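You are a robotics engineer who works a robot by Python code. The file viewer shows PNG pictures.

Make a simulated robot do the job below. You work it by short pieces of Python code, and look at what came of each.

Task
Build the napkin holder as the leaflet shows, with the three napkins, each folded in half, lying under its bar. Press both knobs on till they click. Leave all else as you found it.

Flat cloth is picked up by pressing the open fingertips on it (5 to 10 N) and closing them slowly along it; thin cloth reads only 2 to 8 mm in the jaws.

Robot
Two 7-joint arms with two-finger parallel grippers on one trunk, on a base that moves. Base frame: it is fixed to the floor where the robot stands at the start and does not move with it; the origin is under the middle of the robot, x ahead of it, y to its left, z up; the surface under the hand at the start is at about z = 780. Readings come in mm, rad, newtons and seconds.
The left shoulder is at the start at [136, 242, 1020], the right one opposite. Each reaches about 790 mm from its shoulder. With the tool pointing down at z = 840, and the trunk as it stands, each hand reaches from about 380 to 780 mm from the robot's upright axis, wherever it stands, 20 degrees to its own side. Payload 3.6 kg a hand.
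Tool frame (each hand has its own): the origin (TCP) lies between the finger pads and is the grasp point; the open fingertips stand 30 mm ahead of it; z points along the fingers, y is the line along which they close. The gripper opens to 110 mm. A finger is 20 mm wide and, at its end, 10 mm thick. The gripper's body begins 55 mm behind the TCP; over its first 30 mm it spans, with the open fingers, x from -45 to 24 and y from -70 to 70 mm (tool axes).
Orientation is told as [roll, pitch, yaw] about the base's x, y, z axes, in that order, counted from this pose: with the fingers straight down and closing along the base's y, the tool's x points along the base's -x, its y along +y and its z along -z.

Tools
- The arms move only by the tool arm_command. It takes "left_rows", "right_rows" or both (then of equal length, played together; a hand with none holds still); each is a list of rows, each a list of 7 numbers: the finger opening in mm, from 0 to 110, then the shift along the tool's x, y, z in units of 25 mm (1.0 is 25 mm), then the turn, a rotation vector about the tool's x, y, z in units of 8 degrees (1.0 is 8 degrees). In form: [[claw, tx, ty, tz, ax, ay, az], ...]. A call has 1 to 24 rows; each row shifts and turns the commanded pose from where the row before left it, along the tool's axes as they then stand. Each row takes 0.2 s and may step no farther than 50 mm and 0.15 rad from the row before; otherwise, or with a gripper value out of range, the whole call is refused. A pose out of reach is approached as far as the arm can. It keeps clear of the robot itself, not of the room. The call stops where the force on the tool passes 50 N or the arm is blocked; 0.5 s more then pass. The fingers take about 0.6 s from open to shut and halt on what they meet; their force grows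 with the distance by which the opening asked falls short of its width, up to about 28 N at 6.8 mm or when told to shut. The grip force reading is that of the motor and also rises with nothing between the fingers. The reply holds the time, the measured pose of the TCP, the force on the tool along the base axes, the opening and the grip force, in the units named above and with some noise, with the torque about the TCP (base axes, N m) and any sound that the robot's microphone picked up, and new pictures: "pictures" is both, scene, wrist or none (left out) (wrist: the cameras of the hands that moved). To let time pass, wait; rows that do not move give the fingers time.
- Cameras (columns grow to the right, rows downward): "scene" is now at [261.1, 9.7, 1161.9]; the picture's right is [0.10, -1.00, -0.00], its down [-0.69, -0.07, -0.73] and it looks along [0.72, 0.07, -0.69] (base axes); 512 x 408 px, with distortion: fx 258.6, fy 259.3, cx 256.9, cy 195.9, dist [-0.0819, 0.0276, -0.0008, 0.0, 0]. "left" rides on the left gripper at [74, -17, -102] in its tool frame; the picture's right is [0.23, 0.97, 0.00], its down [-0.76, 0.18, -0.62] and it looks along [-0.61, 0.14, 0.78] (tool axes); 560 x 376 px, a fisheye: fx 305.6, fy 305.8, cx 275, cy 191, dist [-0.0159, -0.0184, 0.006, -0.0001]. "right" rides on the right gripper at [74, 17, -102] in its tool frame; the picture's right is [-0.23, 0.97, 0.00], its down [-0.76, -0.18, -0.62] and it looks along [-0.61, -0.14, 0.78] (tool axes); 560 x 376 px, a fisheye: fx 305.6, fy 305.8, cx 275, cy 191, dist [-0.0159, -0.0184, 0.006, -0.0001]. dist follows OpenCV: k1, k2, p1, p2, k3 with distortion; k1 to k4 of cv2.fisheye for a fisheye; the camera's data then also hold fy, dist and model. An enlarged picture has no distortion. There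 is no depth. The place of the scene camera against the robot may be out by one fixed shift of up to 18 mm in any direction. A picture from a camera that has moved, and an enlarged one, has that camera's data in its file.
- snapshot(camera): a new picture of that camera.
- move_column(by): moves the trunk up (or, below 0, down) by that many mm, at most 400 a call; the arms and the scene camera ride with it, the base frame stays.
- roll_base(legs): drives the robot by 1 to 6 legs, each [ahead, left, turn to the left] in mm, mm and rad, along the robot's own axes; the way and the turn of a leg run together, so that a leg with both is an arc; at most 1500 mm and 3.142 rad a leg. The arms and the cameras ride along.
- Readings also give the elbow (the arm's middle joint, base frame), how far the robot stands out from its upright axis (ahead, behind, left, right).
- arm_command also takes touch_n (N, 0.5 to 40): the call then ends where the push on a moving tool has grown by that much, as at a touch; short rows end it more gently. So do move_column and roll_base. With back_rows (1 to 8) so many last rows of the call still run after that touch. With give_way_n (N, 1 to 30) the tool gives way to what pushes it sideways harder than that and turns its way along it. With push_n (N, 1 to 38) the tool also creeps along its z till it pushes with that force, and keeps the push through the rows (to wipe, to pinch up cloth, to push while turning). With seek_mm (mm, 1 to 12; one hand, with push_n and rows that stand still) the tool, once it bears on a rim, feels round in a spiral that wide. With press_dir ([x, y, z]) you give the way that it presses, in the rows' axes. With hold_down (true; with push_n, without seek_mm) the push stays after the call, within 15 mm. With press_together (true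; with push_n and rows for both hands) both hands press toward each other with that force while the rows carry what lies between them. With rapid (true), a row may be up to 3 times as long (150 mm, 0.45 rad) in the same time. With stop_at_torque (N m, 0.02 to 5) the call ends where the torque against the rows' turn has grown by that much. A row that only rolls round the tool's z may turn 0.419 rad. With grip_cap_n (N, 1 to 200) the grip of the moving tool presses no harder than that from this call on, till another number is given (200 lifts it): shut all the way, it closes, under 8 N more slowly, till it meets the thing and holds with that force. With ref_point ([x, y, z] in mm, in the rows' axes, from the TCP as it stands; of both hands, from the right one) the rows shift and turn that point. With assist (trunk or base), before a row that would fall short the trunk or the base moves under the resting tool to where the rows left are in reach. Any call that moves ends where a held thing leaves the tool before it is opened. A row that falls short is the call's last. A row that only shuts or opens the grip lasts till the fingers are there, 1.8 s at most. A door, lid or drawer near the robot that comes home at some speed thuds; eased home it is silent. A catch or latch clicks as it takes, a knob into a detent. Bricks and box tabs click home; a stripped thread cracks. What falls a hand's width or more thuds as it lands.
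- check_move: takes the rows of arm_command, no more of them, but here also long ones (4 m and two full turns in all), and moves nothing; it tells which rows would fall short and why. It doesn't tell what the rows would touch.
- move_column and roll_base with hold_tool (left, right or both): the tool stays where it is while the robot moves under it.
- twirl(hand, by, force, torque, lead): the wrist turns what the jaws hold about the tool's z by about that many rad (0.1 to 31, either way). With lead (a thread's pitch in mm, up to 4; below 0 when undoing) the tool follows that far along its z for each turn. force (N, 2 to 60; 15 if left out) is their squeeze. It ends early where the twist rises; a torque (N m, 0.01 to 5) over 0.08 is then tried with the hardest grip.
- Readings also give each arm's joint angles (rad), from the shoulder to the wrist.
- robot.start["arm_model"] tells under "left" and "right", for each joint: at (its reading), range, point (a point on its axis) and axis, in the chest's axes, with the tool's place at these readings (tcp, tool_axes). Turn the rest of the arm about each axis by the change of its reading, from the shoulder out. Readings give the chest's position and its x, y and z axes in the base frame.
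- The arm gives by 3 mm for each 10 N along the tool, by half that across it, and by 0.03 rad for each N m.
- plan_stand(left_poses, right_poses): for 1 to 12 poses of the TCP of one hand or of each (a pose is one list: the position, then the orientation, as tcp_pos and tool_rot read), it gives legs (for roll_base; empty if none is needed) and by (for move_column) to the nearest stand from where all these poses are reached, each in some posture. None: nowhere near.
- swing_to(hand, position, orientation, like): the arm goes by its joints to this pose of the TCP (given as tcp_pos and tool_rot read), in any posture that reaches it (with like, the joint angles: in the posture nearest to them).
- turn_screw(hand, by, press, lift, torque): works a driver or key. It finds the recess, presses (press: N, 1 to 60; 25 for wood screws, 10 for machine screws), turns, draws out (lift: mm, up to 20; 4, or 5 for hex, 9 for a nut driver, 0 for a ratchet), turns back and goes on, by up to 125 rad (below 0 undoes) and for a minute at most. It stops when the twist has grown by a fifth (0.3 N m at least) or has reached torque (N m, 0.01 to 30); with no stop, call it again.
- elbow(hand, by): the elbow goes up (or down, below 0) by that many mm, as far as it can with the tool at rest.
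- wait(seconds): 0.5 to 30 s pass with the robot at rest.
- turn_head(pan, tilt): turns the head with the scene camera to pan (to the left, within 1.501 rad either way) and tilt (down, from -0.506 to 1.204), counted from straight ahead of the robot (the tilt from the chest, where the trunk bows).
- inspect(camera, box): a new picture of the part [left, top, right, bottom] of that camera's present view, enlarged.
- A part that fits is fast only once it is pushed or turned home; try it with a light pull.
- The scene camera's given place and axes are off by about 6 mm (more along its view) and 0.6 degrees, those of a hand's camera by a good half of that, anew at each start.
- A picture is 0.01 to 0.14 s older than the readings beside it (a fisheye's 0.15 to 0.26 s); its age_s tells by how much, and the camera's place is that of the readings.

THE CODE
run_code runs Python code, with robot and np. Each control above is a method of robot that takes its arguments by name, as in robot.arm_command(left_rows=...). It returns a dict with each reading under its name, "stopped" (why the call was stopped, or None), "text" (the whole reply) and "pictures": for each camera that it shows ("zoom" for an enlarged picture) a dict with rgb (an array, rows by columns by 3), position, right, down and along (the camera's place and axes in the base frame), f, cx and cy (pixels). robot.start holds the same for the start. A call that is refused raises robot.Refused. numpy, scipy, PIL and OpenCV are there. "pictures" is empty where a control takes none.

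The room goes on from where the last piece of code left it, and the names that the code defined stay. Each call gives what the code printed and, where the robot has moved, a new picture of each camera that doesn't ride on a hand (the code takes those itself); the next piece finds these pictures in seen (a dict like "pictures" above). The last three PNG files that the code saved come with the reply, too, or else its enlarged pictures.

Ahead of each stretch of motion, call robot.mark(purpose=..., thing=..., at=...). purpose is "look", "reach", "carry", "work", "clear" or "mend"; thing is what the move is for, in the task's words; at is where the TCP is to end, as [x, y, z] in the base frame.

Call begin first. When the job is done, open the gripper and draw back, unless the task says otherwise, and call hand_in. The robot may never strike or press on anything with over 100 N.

Request:
begin()

```text
The code runs in /workdir/runs/start0.
t: 0.0
left_tcp_pos: [327.9, 116.7, 1049.9]
left_tool_rot: [0.002, 0.0, 0.01]
left_contact_force: [0.0, 0.0, 0.0]
left_torque: [0.0, 0.0, 0.0]
left_grip_width: 109.9
left_finger_force: 0.1
left_joint angles: [2.342, 0.562, -1.127, 2.229, -1.681, 2.304, -2.122]
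left_elbow: [381.8, 386.2, 1150.2]
right_tcp_pos: [361.1, -202.5, 1045.6]
right_tool_rot: [-0.001, 0.005, -0.007]
right_contact_force: [0.0, 0.0, 0.0]
right_torque: [0.0, 0.0, 0.0]
right_grip_width: 109.9
right_finger_force: 0.1
right_joint angles: [2.372, 0.894, -1.23, 2.241, -1.799, 2.435, -2.548]
right_elbow: [324.9, -468.0, 1127.0]
trunk travel left (down, up): [-140.0, 623.0]
robot x, y, heading: [-0.6, -0.1, 0.005]
stands out: [460.0, 270.0, 450.0, 540.0]
chest position: [117.8, 0.1, 1026.2]
chest axes: [[0.9452, 0.0, -0.3265], [0.0, 1.0, 0.0], [0.3265, 0.0, 0.9452]]
head pan, tilt: [0.098, 0.759]
at 0 s; pictures: scene
```

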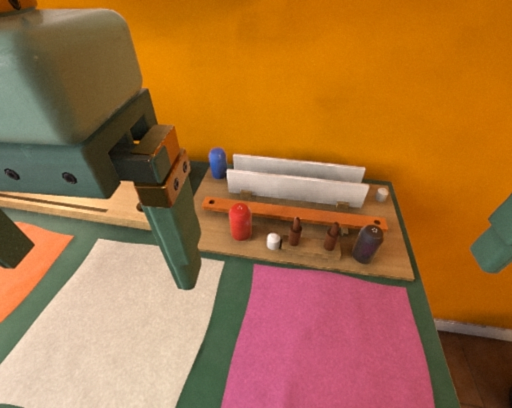

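```python
from PIL import Image
import cv2, json
def save(p,name,scale=1):
    im=Image.fromarray(p['rgb'])
    if scale!=1: im=im.resize((int(im.width*scale),int(im.height*scale)),Image.LANCZOS)
    im.save(name)
print(robot.start.keys())
for c in ['scene','left','right']:
    r=robot.snapshot(camera=c)
    p=r['pictures'][c]
    print(c,{k:v for k,v in p.items() if k!='rgb'})
    save(p,c+'0.png',2)
print(robot.start['arm_model'])
```

```text
dict_keys(['stopped', 'text', 't', 'left_tcp_pos', 'left_tool_rot', 'left_contact_force', 'left_torque', 'left_grip_width', 'left_finger_force', 'left_joint angles', 'left_elbow', 'right_tcp_pos', 'right_tool_rot', 'right_contact_force', 'right_torque', 'right_grip_width', 'right_finger_force', 'right_joint angles', 'right_elbow', 'trunk travel left (down, up)', 'robot x, y, heading', 'stands out', 'chest position', 'chest axes', 'head pan, tilt', 'pictures', 'arm_model'])
scene {'position': array([ 261.1,    9.7, 1161.9]), 'right': array([ 9.840e-02, -9.951e-01, -1.000e-04]), 'down': array([-0.6852, -0.0677, -0.7252]), 'along': array([ 0.7217,  0.0715, -0.6885]), 'f': 258.6, 'cx': 256.9, 'cy': 195.9, 'fy': 259.3, 'dist': array([-0.0819,  0.0276, -0.0008,  0.    ,  0.    ]), 'model': 'radial', 'age_s': 0.045}
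left {'position': array([ 253.6,   98.9, 1151.5]), 'right': array([-0.2375,  0.9714,  0.0029]), 'down': array([0.7589, 0.1837, 0.6247]), 'along': array([ 0.6063,  0.1506, -0.7809]), 'f': 305.6, 'cx': 275.0, 'cy': 191.0, 'fy': 305.8, 'dist': array([-0.0159, -0.0184,  0.006 , -0.0001]), 'model': 'fisheye', 'age_s': 0.236}
right {'position': array([ 288.2, -184.6, 1147. ]), 'right': array([ 0.2342,  0.9722, -0.002 ]), 'down': array([ 0.7625, -0.1824,  0.6208]), 'along': array([ 0.6031, -0.1469, -0.784 ]), 'f': 305.6, 'cx': 275.0, 'cy': 191.0, 'fy': 305.8, 'dist': array([-0.0159, -0.0184,  0.006 , -0.0001]), 'model': 'fisheye', 'age_s': 0.184}
{'left': {'at': [2.34276, 0.56182, -1.12678, 2.22931, -1.68023, 2.30314, -2.12215], 'range': [[-1.15192, 2.96706], [-0.40143, 2.56563], [-2.56563, 2.56563], [0.03491, 2.51327], [-2.86234, 2.86234], [-2.86234, 2.86234], [-3.00197, 3.00197]], 'point': [[19.3, 173.7, 0.1], [19.3, 241.8, 0.1], [76.0, 291.6, 55.4], [209.6, 385.7, 203.2], [193.5, 298.6, 241.9], [127.8, 116.4, 270.7], [145.8, 116.5, 218.7]], 'axis': [[0.0, -1.0, 0.0], [-0.6981, 0.0, 0.716], [-0.606, -0.5328, -0.5907], [0.7942, -0.3635, -0.4869], [0.3355, 0.9304, -0.1474], [0.5288, 0.4599, 0.7134], [-0.327, -0.0023, 0.945]], 'slides': [False, False, False, False, False, False, False], 'tcp': [189.9, 116.8, 91.2], 'tool_axes': [[-0.945, -0.0102, -0.327], [-0.0104, 0.9999, -0.0011], [0.327, 0.0023, -0.945]]}, 'right': {'at': [2.37173, 0.89343, -1.23063, 2.2403, -1.79874, 2.43473, -2.54836], 'range': [[-1.15192, 2.96706], [-0.40143, 2.56563], [-2.56563, 2.56563], [0.03491, 2.51327], [-2.86234, 2.86234], [-2.86234, 2.86234], [-3.00197, 3.00197]], 'point': [[19.3, -173.6, 0.1], [19.3, -241.7, 0.1], [60.1, -314.6, 42.3], [163.2, -467.6, 162.8], [172.7, -387.4, 216.0], [161.4, -202.0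, 277.9], [179.1, -202.1, 225.9]], 'axis': [[0.0, -1.0, 0.0], [0.7185, 0.0, -0.6956], [0.4359, -0.7792, 0.4503], [-0.8581, -0.2091, 0.4689], [-0.0578, 0.9469, 0.3163], [-0.2913, 0.7206, -0.6292], [0.3224, -0.0021, -0.9466]], 'slides': [False, False, False, False, False, False, False], 'tcp': [222.7, -202.4, 98.1], 'tool_axes': [[-0.9466, 0.0077, -0.3224], [0.0079, 1.0, 0.0005], [0.3224, -0.0021, -0.9466]]}}
at 0 s; pictures: scene0.png, left0.png, right0.png
```

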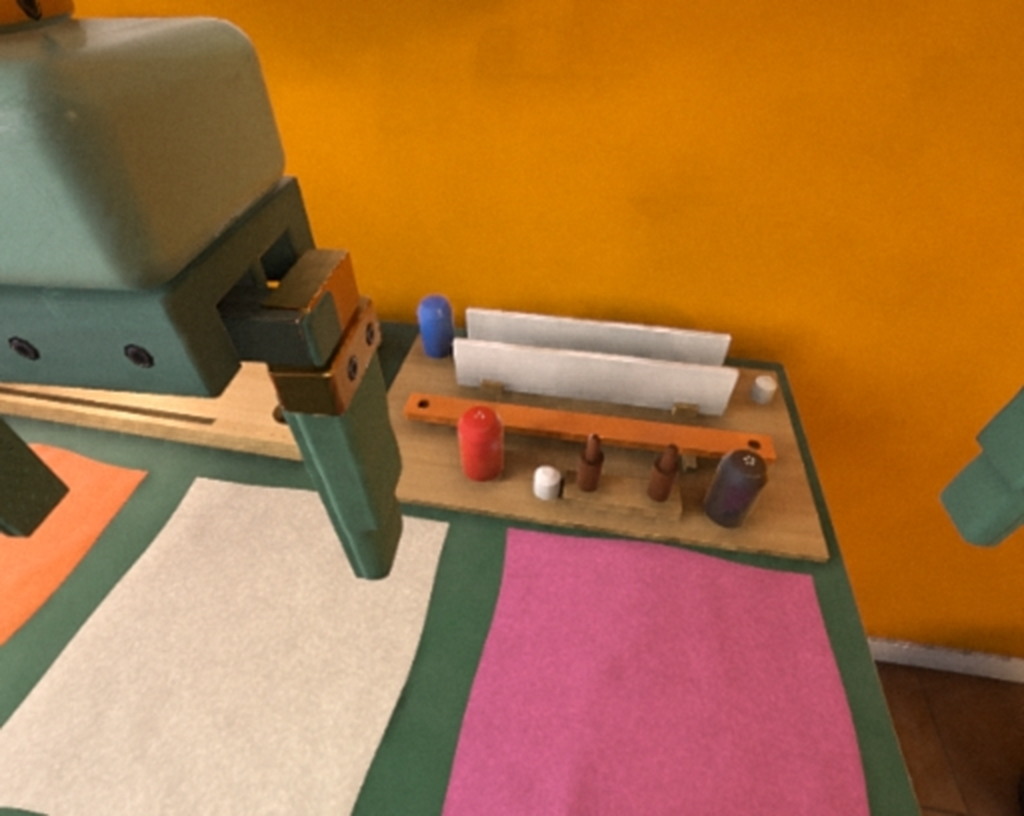

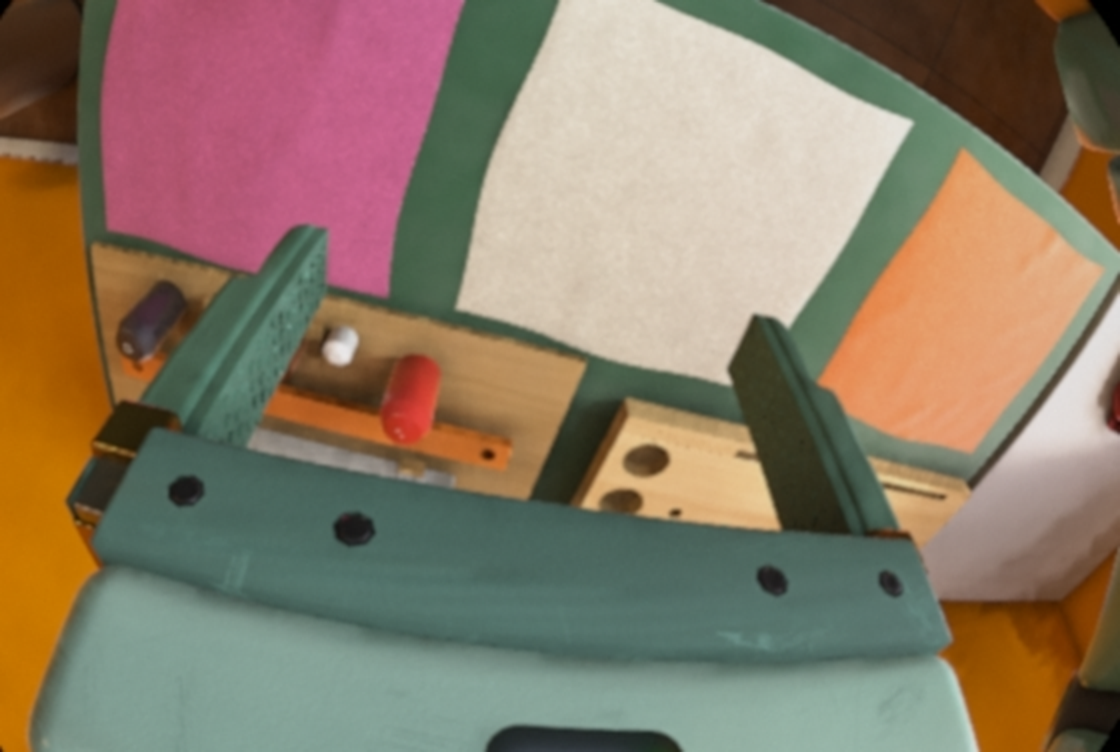

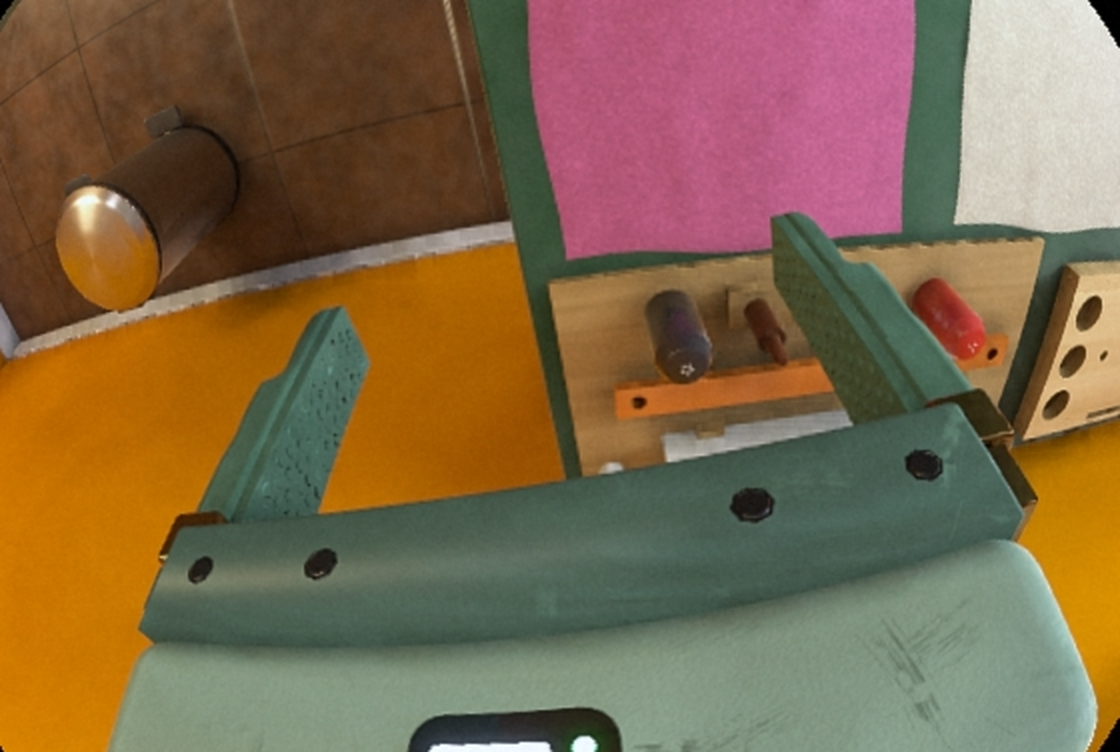

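```python
z=robot.inspect(camera='scene',box=[190,130,420,300]); save(z['pictures']['zoom'],'z0.png'); print(z['pictures']['zoom']['rgb'].shape,{k:v for k,v in z['pictures']['zoom'].items() if k!='rgb'})
S0=robot.snapshot(camera='scene')['pictures']['scene']; Z0=z['pictures']['zoom']
L0=robot.snapshot(camera='left')['pictures']['left']; R0=robot.snapshot(camera='right')['pictures']['right']
robot.mark(purpose='look',thing='leaflet',at=[328,117,1050])
r=robot.turn_head(pan=0.85,tilt=0.6)
print(r['text'])
save(r['pictures']['scene'],'s1.png',2)
```

```text
(410, 512, 3) {'position': array([ 261.1,    9.7, 1161.9]), 'right': array([ 9.840e-02, -9.951e-01, -1.000e-04]), 'down': array([-0.6852, -0.0677, -0.7252]), 'along': array([ 0.7217,  0.0715, -0.6885]), 'f': 556.2, 'cx': 146.5, 'cy': 161.2, 'age_s': 0.045}
t: 1.5
left_tcp_pos: [328.3, 116.6, 1049.9]
left_tool_rot: [0.002, 0.0, 0.01]
left_contact_force: [-0.2, 0.0, 0.3]
left_torque: [0.0, -0.03, 0.0]
left_grip_width: 109.9
left_finger_force: 0.0
left_joint angles: [2.342, 0.562, -1.127, 2.227, -1.681, 2.304, -2.124]
left_elbow: [381.8, 386.2, 1150.2]
right_tcp_pos: [361.1, -202.6, 1045.8]
right_tool_rot: [-0.001, 0.005, -0.007]
right_contact_force: [0.0, 0.0, -0.1]
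right_torque: [-0.01, 0.01, 0.0]
right_grip_width: 109.9
right_finger_force: 0.0
right_joint angles: [2.372, 0.894, -1.23, 2.239, -1.799, 2.436, -2.55]
right_elbow: [324.9, -468.0, 1127.0]
trunk travel left (down, up): [-140.0, 623.0]
robot x, y, heading: [-0.6, -0.1, 0.005]
stands out: [460.0, 270.0, 450.0, 540.0]
chest position: [117.8, 0.1, 1026.2]
chest axes: [[0.9452, 0.0, -0.3265], [0.0, 1.0, 0.0], [0.3265, 0.0, 0.9452]]
head pan, tilt: [0.852, 0.6]
at 2 s; pictures: scene, z0.png, s1.png
```

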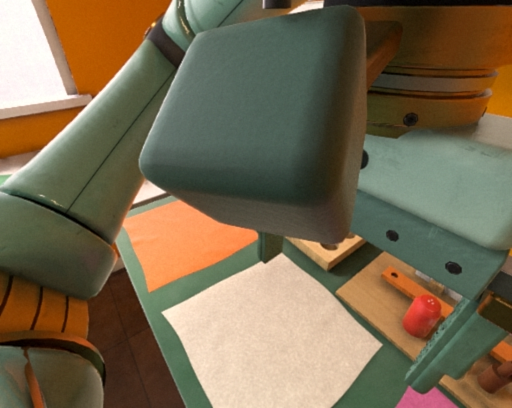

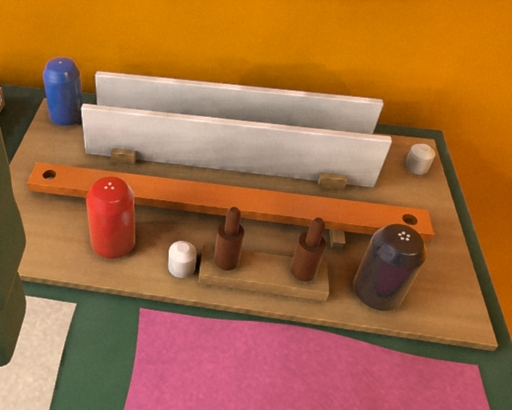

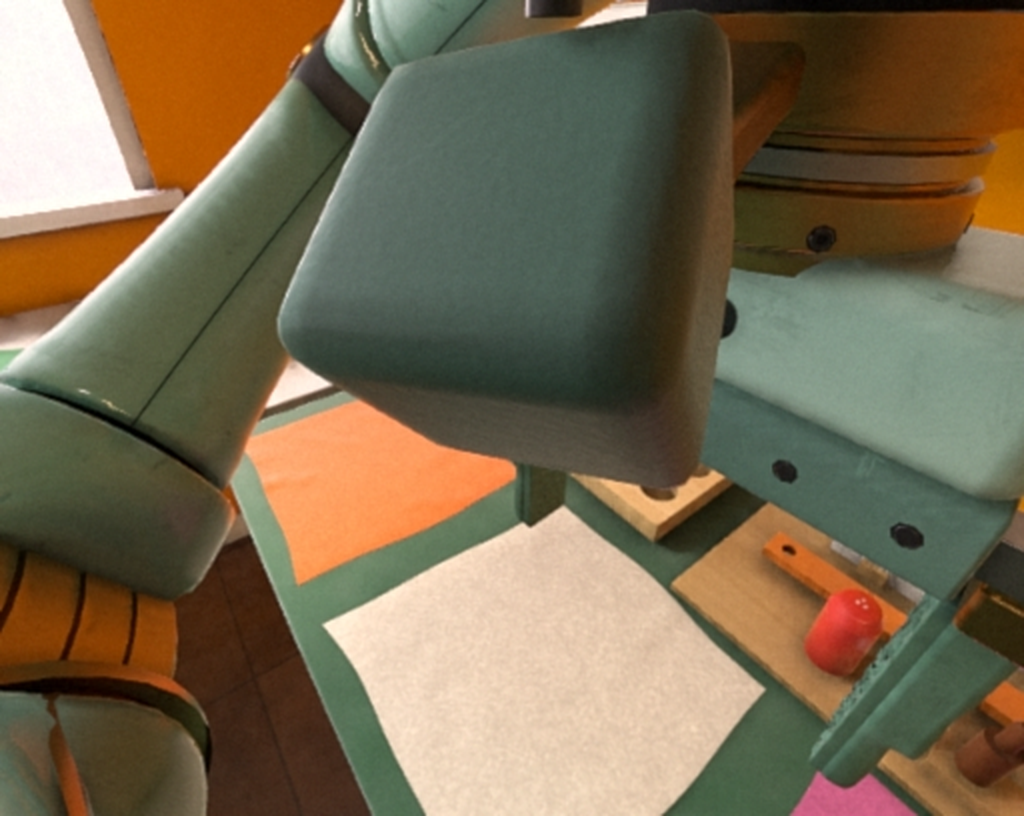

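```python
from scipy.spatial.transform import Rotation as Rot
np.set_printoptions(precision=1,suppress=True,linewidth=160)
S1=r['pictures']['scene']
def Kof(p): return np.array([[p['f'],0,p['cx']],[0,p.get('fy',p['f']),p['cy']],[0,0,1.]])
def Rc(p):
    M=np.array([p['right'],p['down'],p['along']],float).T
    U,_,Vt=np.linalg.svd(M); return U@Vt
def ray(p,u,v):
    m=p.get('model')
    pt=np.array([[[u,v]]],float)
    if m=='fisheye': n=cv2.fisheye.undistortPoints(pt,Kof(p),np.array(p['dist'],float))[0,0]
    elif m=='radial': n=cv2.undistortPointsIter(pt,Kof(p),np.array(p['dist'],float),None,None,(3,50,1e-9))[0,0] if hasattr(cv2,'undistortPointsIter') else cv2.undistortPoints(pt,Kof(p),np.array(p['dist'],float))[0,0]
    else: n=np.array([(u-p['cx'])/p['f'],(v-p['cy'])/p['f']])
    d=Rc(p)@np.array([n[0],n[1],1]); return d/np.linalg.norm(d)
def onz(p,u,v,z=780):
    d=ray(p,u,v); o=np.array(p['position'],float); return o+d*(z-o[2])/d[2]
def proj(p,X):
    X=np.atleast_2d(np.array(X,float)); c=(X-np.array(p['position']))@Rc(p)
    m=p.get('model')
    if m=='fisheye':
        rr=np.hypot(c[:,0],c[:,1])+1e-9; th=np.arctan2(rr,c[:,2]); k=p['dist']
        td=th*(1+k[0]*th**2+k[1]*th**4+k[2]*th**6+k[3]*th**8)
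        uv=np.stack([p['f']*td*c[:,0]/rr+p['cx'],p['fy']*td*c[:,1]/rr+p['cy']],1)
    elif m=='radial':
        uv=cv2.projectPoints(c.reshape(-1,1,3),np.zeros(3),np.zeros(3),Kof(p),np.array(p['dist'],float))[0][:,0]
    else:
        uv=np.stack([p['f']*c[:,0]/c[:,2]+p['cx'],p['f']*c[:,1]/c[:,2]+p['cy']],1)
    return uv
def tri(obs):
    A=np.zeros((3,3));b=np.zeros(3)
    for p,u,v in obs:
        d=ray(p,u,v);M=np.eye(3)-np.outer(d,d);A+=M;b+=M@np.array(p['position'],float)
    X=np.linalg.solve(A,b)
    res=[np.linalg.norm(np.cross(ray(p,u,v),X-p['position'])) for p,u,v in obs]
    return X,np.array(res)
def ortho(p,x0,x1,y0,y1,z,s=2.0,grid=50):
    # top view: up = +x, left = +y
    H=int((x1-x0)*s);W=int((y1-y0)*s)
    xs=x1-(np.arange(H)+.5)/s; ys=y1-(np.arange(W)+.5)/s
    X=np.stack([np.repeat(xs,W),np.tile(ys,H),np.full(H*W,z)],1)
    c=(X-np.array(p['position']))@Rc(p)
    if p.get('model')=='radial':
        x=c[:,0]/c[:,2];y=c[:,1]/c[:,2];r2=x*x+y*y;k=p['dist']
        f=1+k[0]*r2+k[1]*r2*r2
        uv=np.stack([p['f']*(x*f+2*k[2]*x*y+k[3]*(r2+2*x*x))+p['cx'],p['fy']*(y*f+k[2]*(r2+2*y*y)+2*k[3]*x*y)+p['cy']],1)
    else: uv=proj(p,X)
    uv[c[:,2]<=5]=-10
    im=cv2.remap(p['rgb'],uv[:,0].reshape(H,W).astype(np.float32),uv[:,1].reshape(H,W).astype(np.float32),cv2.INTER_CUBIC)
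    im=np.ascontiguousarray(im)
    if grid:
        ov=im.copy()
        for x in np.arange(np.ceil(x0/grid)*grid,x1,grid):
            v=int((x1-x)*s); cv2.line(ov,(0,v),(W,v),(255,255,255),1)
        for y in np.arange(np.ceil(y0/grid)*grid,y1,grid):
            u=int((y1-y)*s); cv2.line(ov,(u,0),(u,H),(255,255,255),1)
        im=cv2.addWeighted(im,.75,ov,.25,0)
        for x in np.arange(np.ceil(x0/grid)*grid,x1,grid):
            cv2.putText(im,str(int(x)),(2,int((x1-x)*s)-2),0,.4,(0,255,255),1)
        for y in np.arange(np.ceil(y0/grid)*grid,y1,grid):
            cv2.putText(im,str(int(y)),(int((y1-y)*s)+2,12),0,.4,(0,255,255),1)
    return im
def sv(im,name): Image.fromarray(im).save(name)
sv(ortho(S0,150,900,-400,800,780,1),'o1.png')
sv(ortho(L0,150,900,-400,800,780,1),'o2.png')
sv(ortho(R0,150,900,-400,800,780,1),'o3.png')
```

```text
at 2 s; pictures: o1.png, o2.png, o3.png
```

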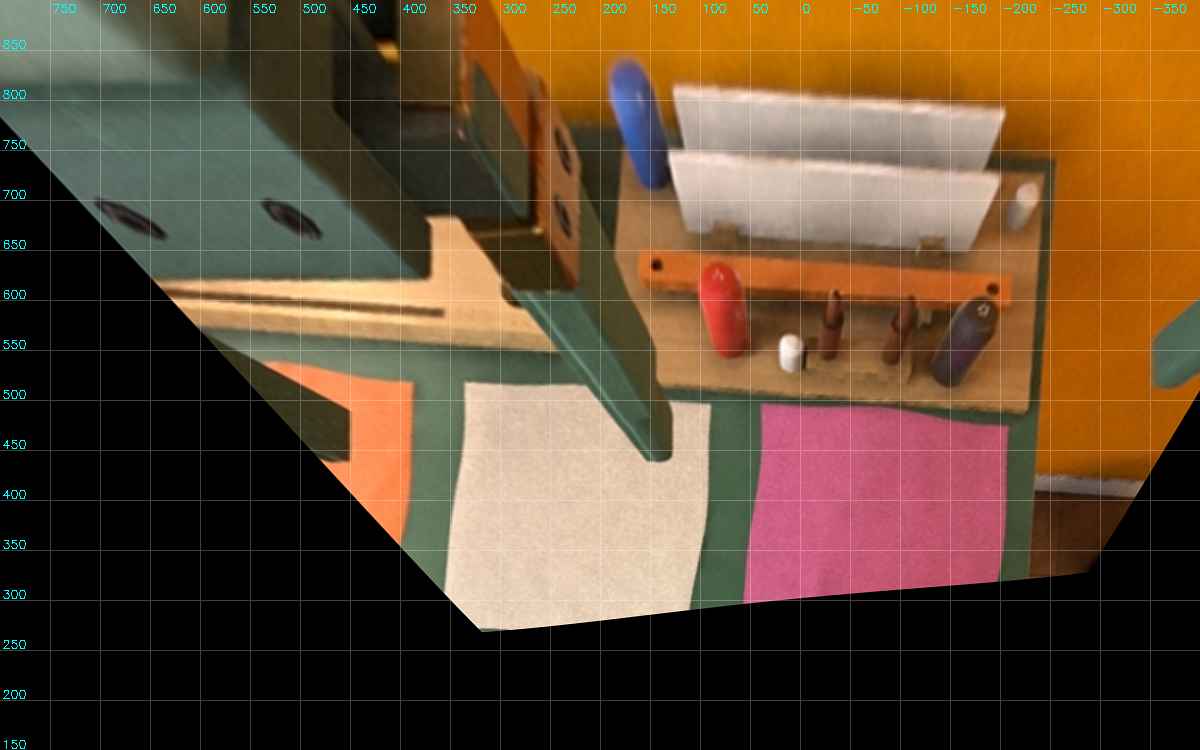

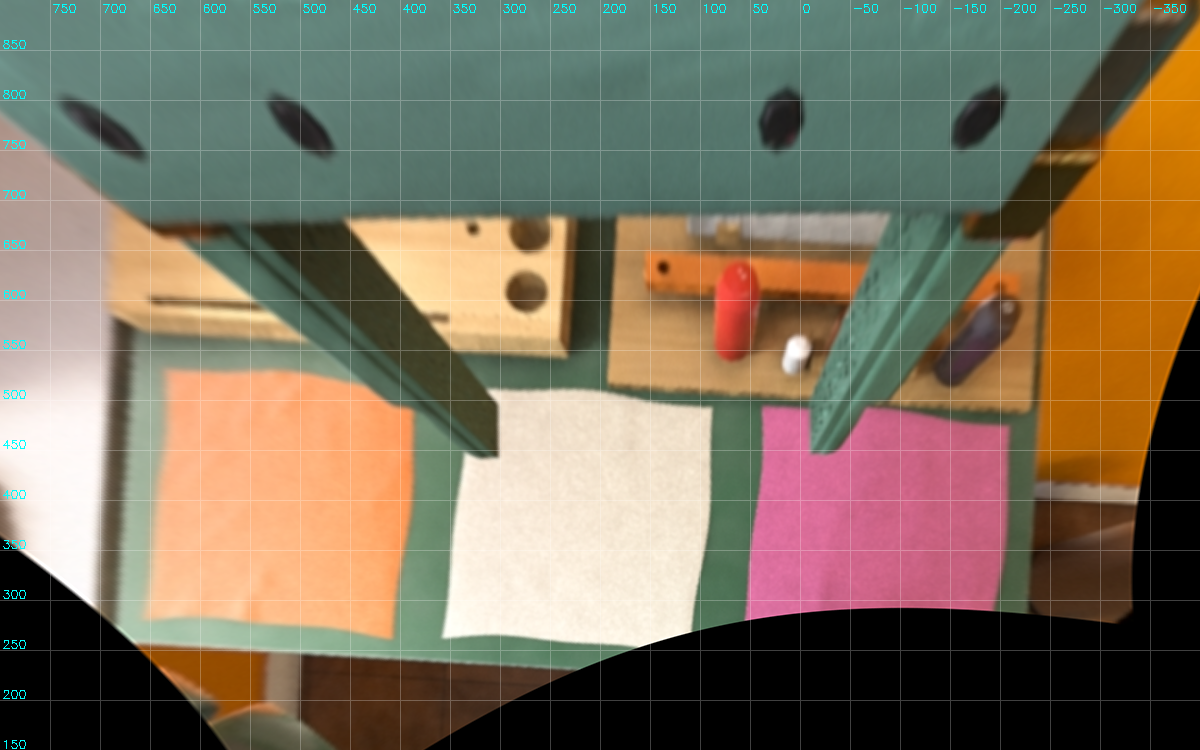

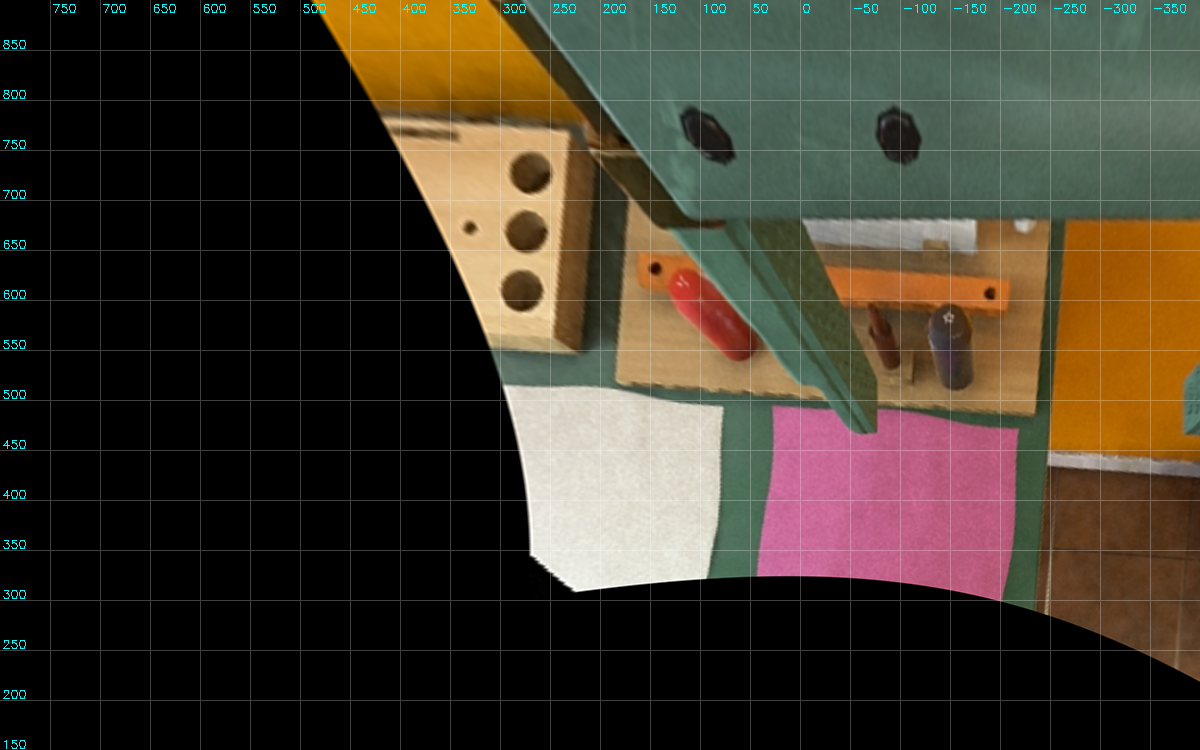

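```python
R00=np.diag([-1.,1,-1])
def Rof(rpy): return Rot.from_euler('xyz',rpy).as_matrix()@R00
def rpyof(R): return Rot.from_matrix(R@R00.T).as_euler('xyz')
ST={'r':r}
def upd(r):
    if 'left_tcp_pos' in r: ST['r']=r
    return r
def pose(h):
    r=ST['r']; return np.array(r[h+'_tcp_pos'],float),Rof(r[h+'_tool_rot'])
GR={'left':110.,'right':110.}
def poses2rows(p,R,seq):
    rows=[]
    for q,Q,g in seq:
        t=R.T@(q-p)/25; a=np.degrees(Rot.from_matrix(R.T@Q).as_rotvec())/8
        rows.append([float(np.clip(g,0,110))]+[float(x) for x in t]+[float(x) for x in a]); p,R=q,Q
    return rows
def lin(p,R,g,q,Q,g2,n):
    rv=Rot.from_matrix(R.T@Q).as_rotvec()
    return [(p+(q-p)*s,R@Rot.from_rotvec(rv*s).as_matrix(),g+(g2-g)*s) for s in np.arange(1,n+1)/n]
def nrows(p,R,q,Q,step=45,ang=0.14):
    return int(max(1,np.ceil(np.linalg.norm(q-p)/step),np.ceil(np.linalg.norm(Rot.from_matrix(R.T@Q).as_rotvec())/ang)))
def path(h,wps,step=45,ang=0.14,start=None):
    p,R=start if start is not None else pose(h); g=GR[h]; seq=[]
    for w in wps:
        q=np.array(w[0],float) if w[0] is not None else p
        Q=R if len(w)<2 or w[1] is None else (np.array(w[1]) if np.ndim(w[1])==2 else Rof(w[1]))
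        g2=g if len(w)<3 or w[2] is None else w[2]
        n=w[3] if len(w)>3 else nrows(p,R,q,Q,step,ang)
        seq+=lin(p,R,g,q,Q,g2,n); p,R,g=q,Q,g2
    return seq
def brief(r,hs=('left','right')):
    print('t',r['t'],'stopped:',r['stopped'])
    for h in hs:
        print(' ',h,np.array(r[h+'_tcp_pos']),np.round(r[h+'_tool_rot'],3).tolist(),'F',np.array(r[h+'_contact_force']),'T',r[h+'_torque'],'w',r[h+'_grip_width'],'ff',r[h+'_finger_force'])
    known=set(robot.start.keys())
    for l in r['text'].split('\n'):
        if l.split(':')[0] not in known: print('  >',l)
def play(L=None,Rr=None,**kw):
    n=max(len(L or []),len(Rr or []))
    S={}
    for h,s in (('left',L),('right',Rr)):
        if s:
            s=list(s)+[s[-1]]*(n-len(s)); S[h]=poses2rows(*pose(h),s)
    k=int(np.ceil(n/24)); m=int(np.ceil(n/k))
    for i in range(0,n,m):
        args={h+'_rows':S[h][i:i+m] for h in S}
        kk=dict(kw)
        if i+m<n: kk.pop('pictures',None)
        r=upd(robot.arm_command(**args,**kk))
        for h in S: GR[h]=args[h+'_rows'][-1][0]
        if r['stopped']: break
    brief(r,tuple(S)); return r
def go(h,wps,step=45,ang=0.14,**kw):
    s=path(h,wps,step,ang)
    return play(s,None,**kw) if h=='left' else play(None,s,**kw)
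def chk(h,wps,start=None):
    s=path(h,wps,step=1e9,ang=3.0)
    return robot.check_move(**{h+'_rows':poses2rows(*pose(h),s)})['text']
def snap(c): return robot.snapshot(camera=c)['pictures'][c]
def zoom(c,box): return robot.inspect(camera=c,box=[int(b) for b in box])['pictures']['zoom']
print(chk('left',[([400,450,1000],[0,0,0])]))
robot.mark(purpose='look',thing='leaflet',at=[400,450,1000])
r=go('left',[([400,450,1000],[0,0,0])])
S2=snap('scene');L2=snap('left')
save(S2,'s2.png',2);save(L2,'l2.png',2)
```

```text
left hand would fall short: row 1 (row 1: joint 1, 7 at its end (1 is at the shoulder); short by 137.0 mm and 0.0 rad; another posture of the arm reaches the last pose; with assist the robot looks for a place from which the rows are in reach)
t 3.6 stopped: None
  left [ 370.9  317.2 1019.3] [0.002, -0.002, 0.003] F [-0.4  0.   0. ] T [0.0, -0.06, 0.0] w 109.9 ff 0.1
  > left hand out of reach, approached as far as the arm can: row 5 (row 5: joint 1, 7 at its end (1 is at the shoulder); short by 9.0 mm and 0.0 rad)
  > left joints allow a turn about the tool's z of: [0.0, -6.109]
at 4 s; pictures: scene, s2.png, l2.png
```

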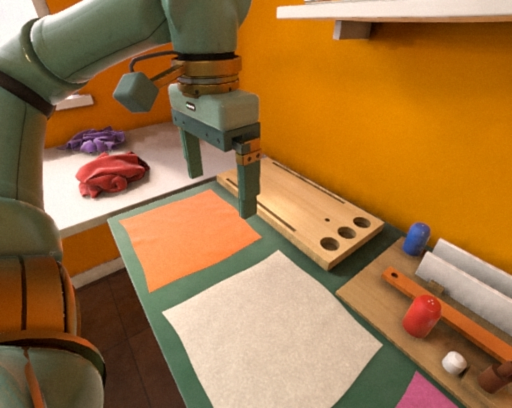

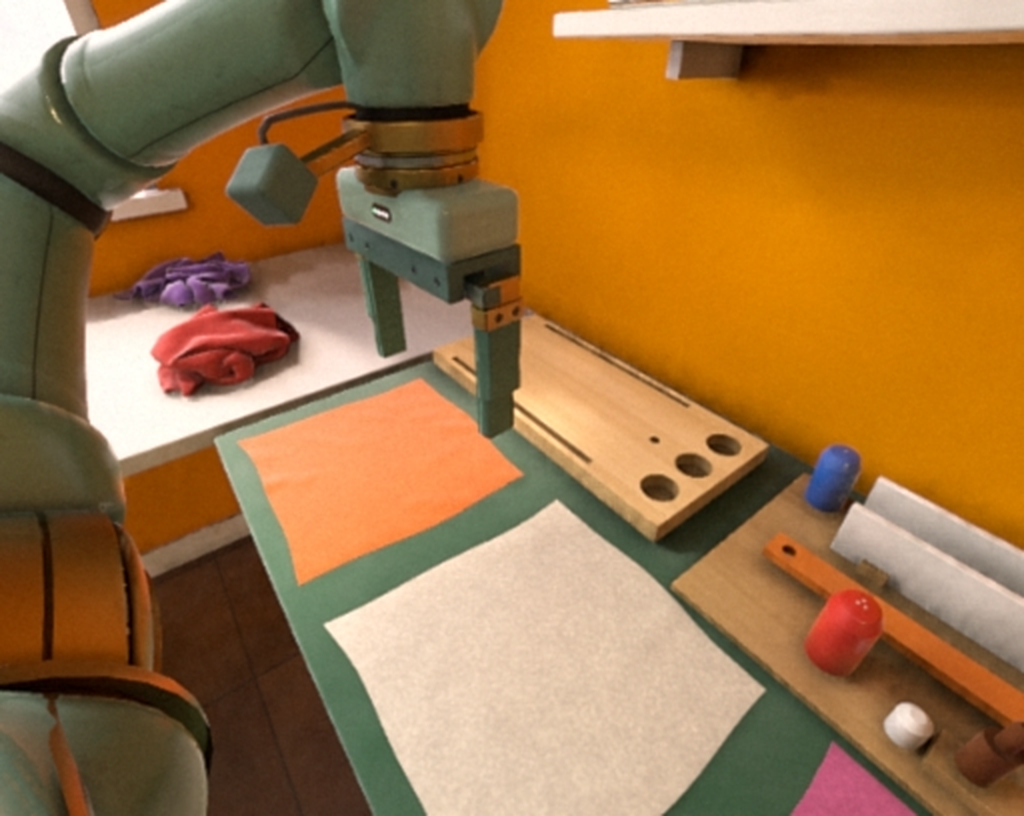

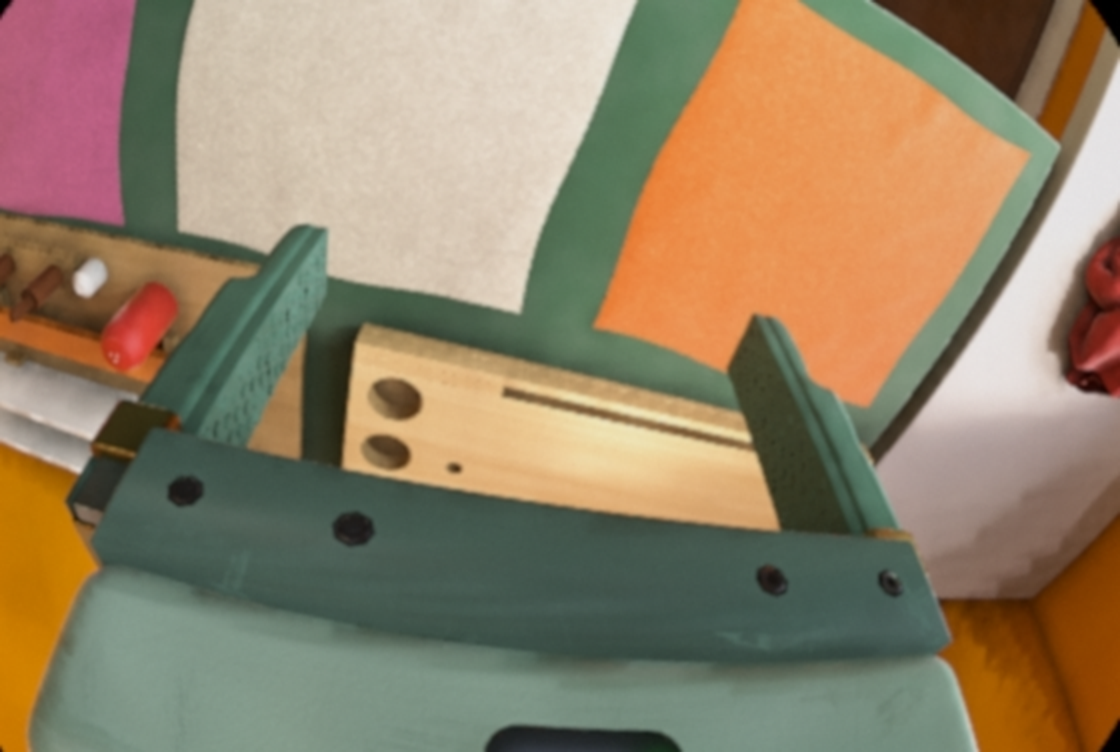

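```python
print(ST['r']['text'])
Z2=zoom('scene',[205,140,395,280]); save(Z2,'z2.png',2)
robot.mark(purpose='look',thing='leaflet',at=[371,317,1019])
r=upd(robot.turn_head(pan=0.2,tilt=-0.1))
S3=r['pictures']['scene'];save(S3,'s3.png',2)
```

```text
t: 3.6
left_tcp_pos: [370.9, 317.2, 1019.3]
left_tool_rot: [0.002, -0.002, 0.003]
left_contact_force: [-0.4, 0.0, 0.0]
left_torque: [0.0, -0.06, 0.0]
left_grip_width: 109.9
left_finger_force: 0.1
left_joint angles: [2.946, 1.283, -1.977, 2.258, -1.847, 2.353, -3.012]
left_elbow: [202.9, 532.9, 1113.9]
left hand out of reach, approached as far as the arm can: row 5 (row 5: joint 1, 7 at its end (1 is at the shoulder); short by 9.0 mm and 0.0 rad)
right_tcp_pos: [361.0, -202.5, 1045.8]
right_tool_rot: [-0.001, 0.005, -0.007]
right_contact_force: [0.0, 0.0, 0.0]
right_torque: [-0.01, 0.0, 0.0]
right_grip_width: 109.9
right_finger_force: 0.0
right_joint angles: [2.368, 0.894, -1.232, 2.241, -1.799, 2.433, -2.548]
right_elbow: [324.9, -468.0, 1127.0]
left joints allow a turn about the tool's z of: [0.0, -6.109]
trunk travel left (down, up): [-140.0, 623.0]
robot x, y, heading: [-0.6, -0.1, 0.005]
stands out: [430.0, 270.0, 600.0, 540.0]
chest position: [117.4, -0.0, 1027.1]
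chest axes: [[0.9456, 0.0, -0.3254], [-0.0001, 1.0, -0.0001], [0.3254, 0.0001, 0.9456]]
head pan, tilt: [0.852, 0.6]
at 5 s; pictures: scene, z2.png, s3.png
```

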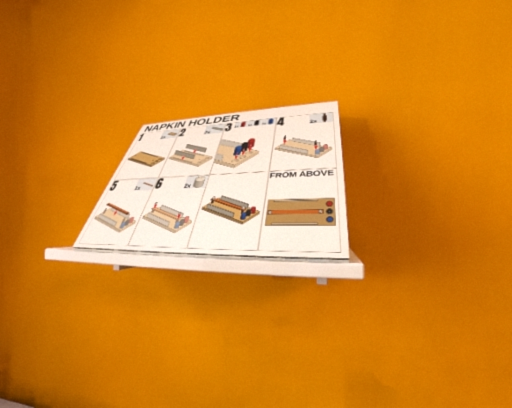

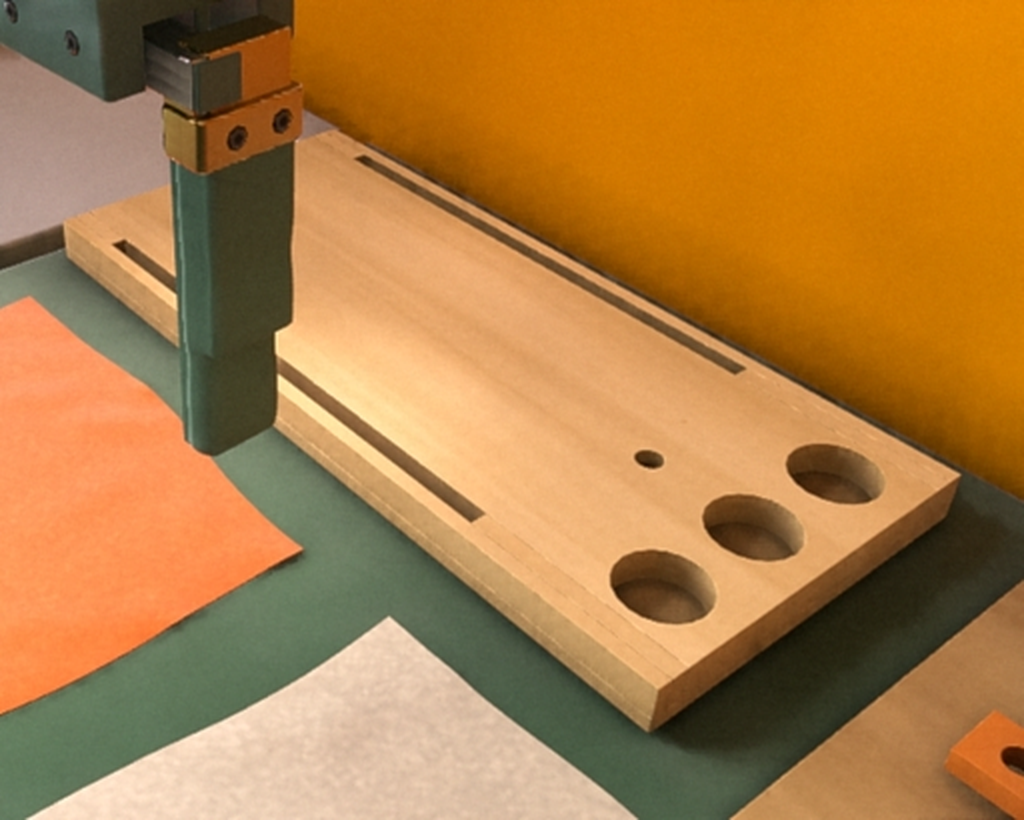

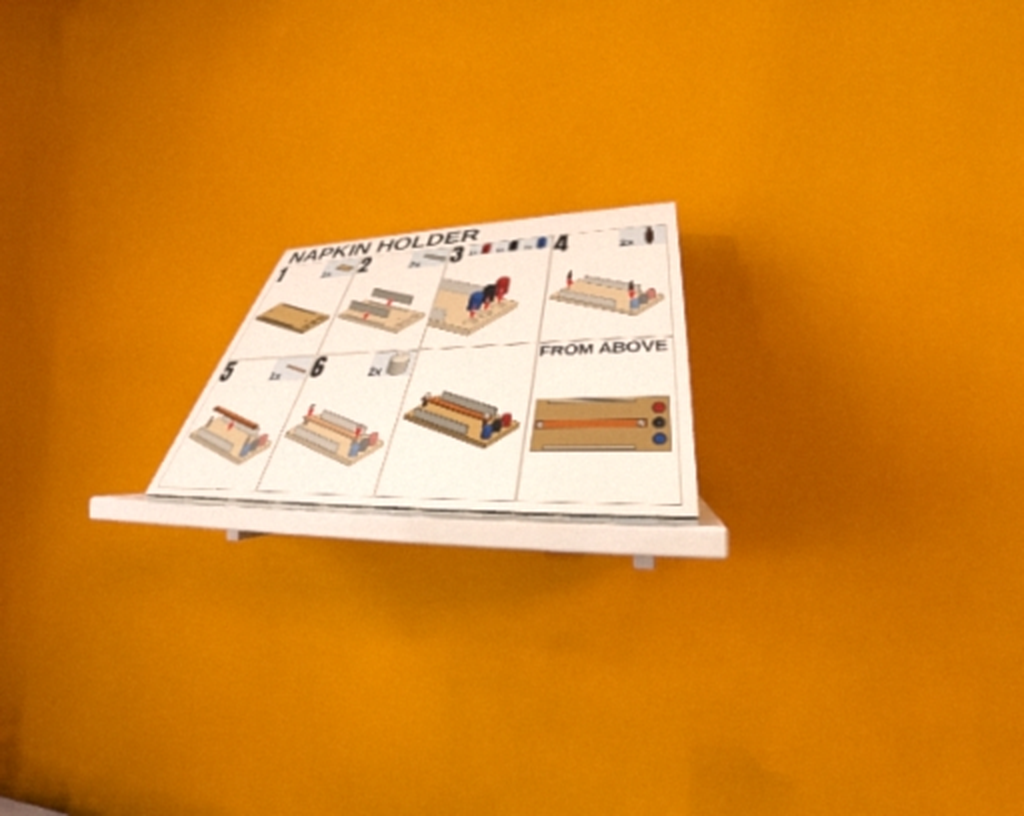

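```python
a=[zoom('scene',b) for b in ([110,112,215,192],[205,108,285,175],[265,105,345,170],[80,170,200,250],[190,170,270,250],[258,168,345,240])]
sv(np.hstack([a[0]['rgb'],a[1]['rgb']]),'a1.png');sv(np.hstack([a[2]['rgb'],a[3]['rgb']]),'a2.png');sv(np.hstack([a[4]['rgb'],a[5]['rgb']]),'a3.png')
for n in ['a1','a2','a3']:
    im=Image.open(n+'.png'); im.resize((int(im.width*1.6),int(im.height*1.6)),Image.LANCZOS).save(n+'.png')
```

```text
at 5 s; pictures: a1.png, a2.png, a3.png
```

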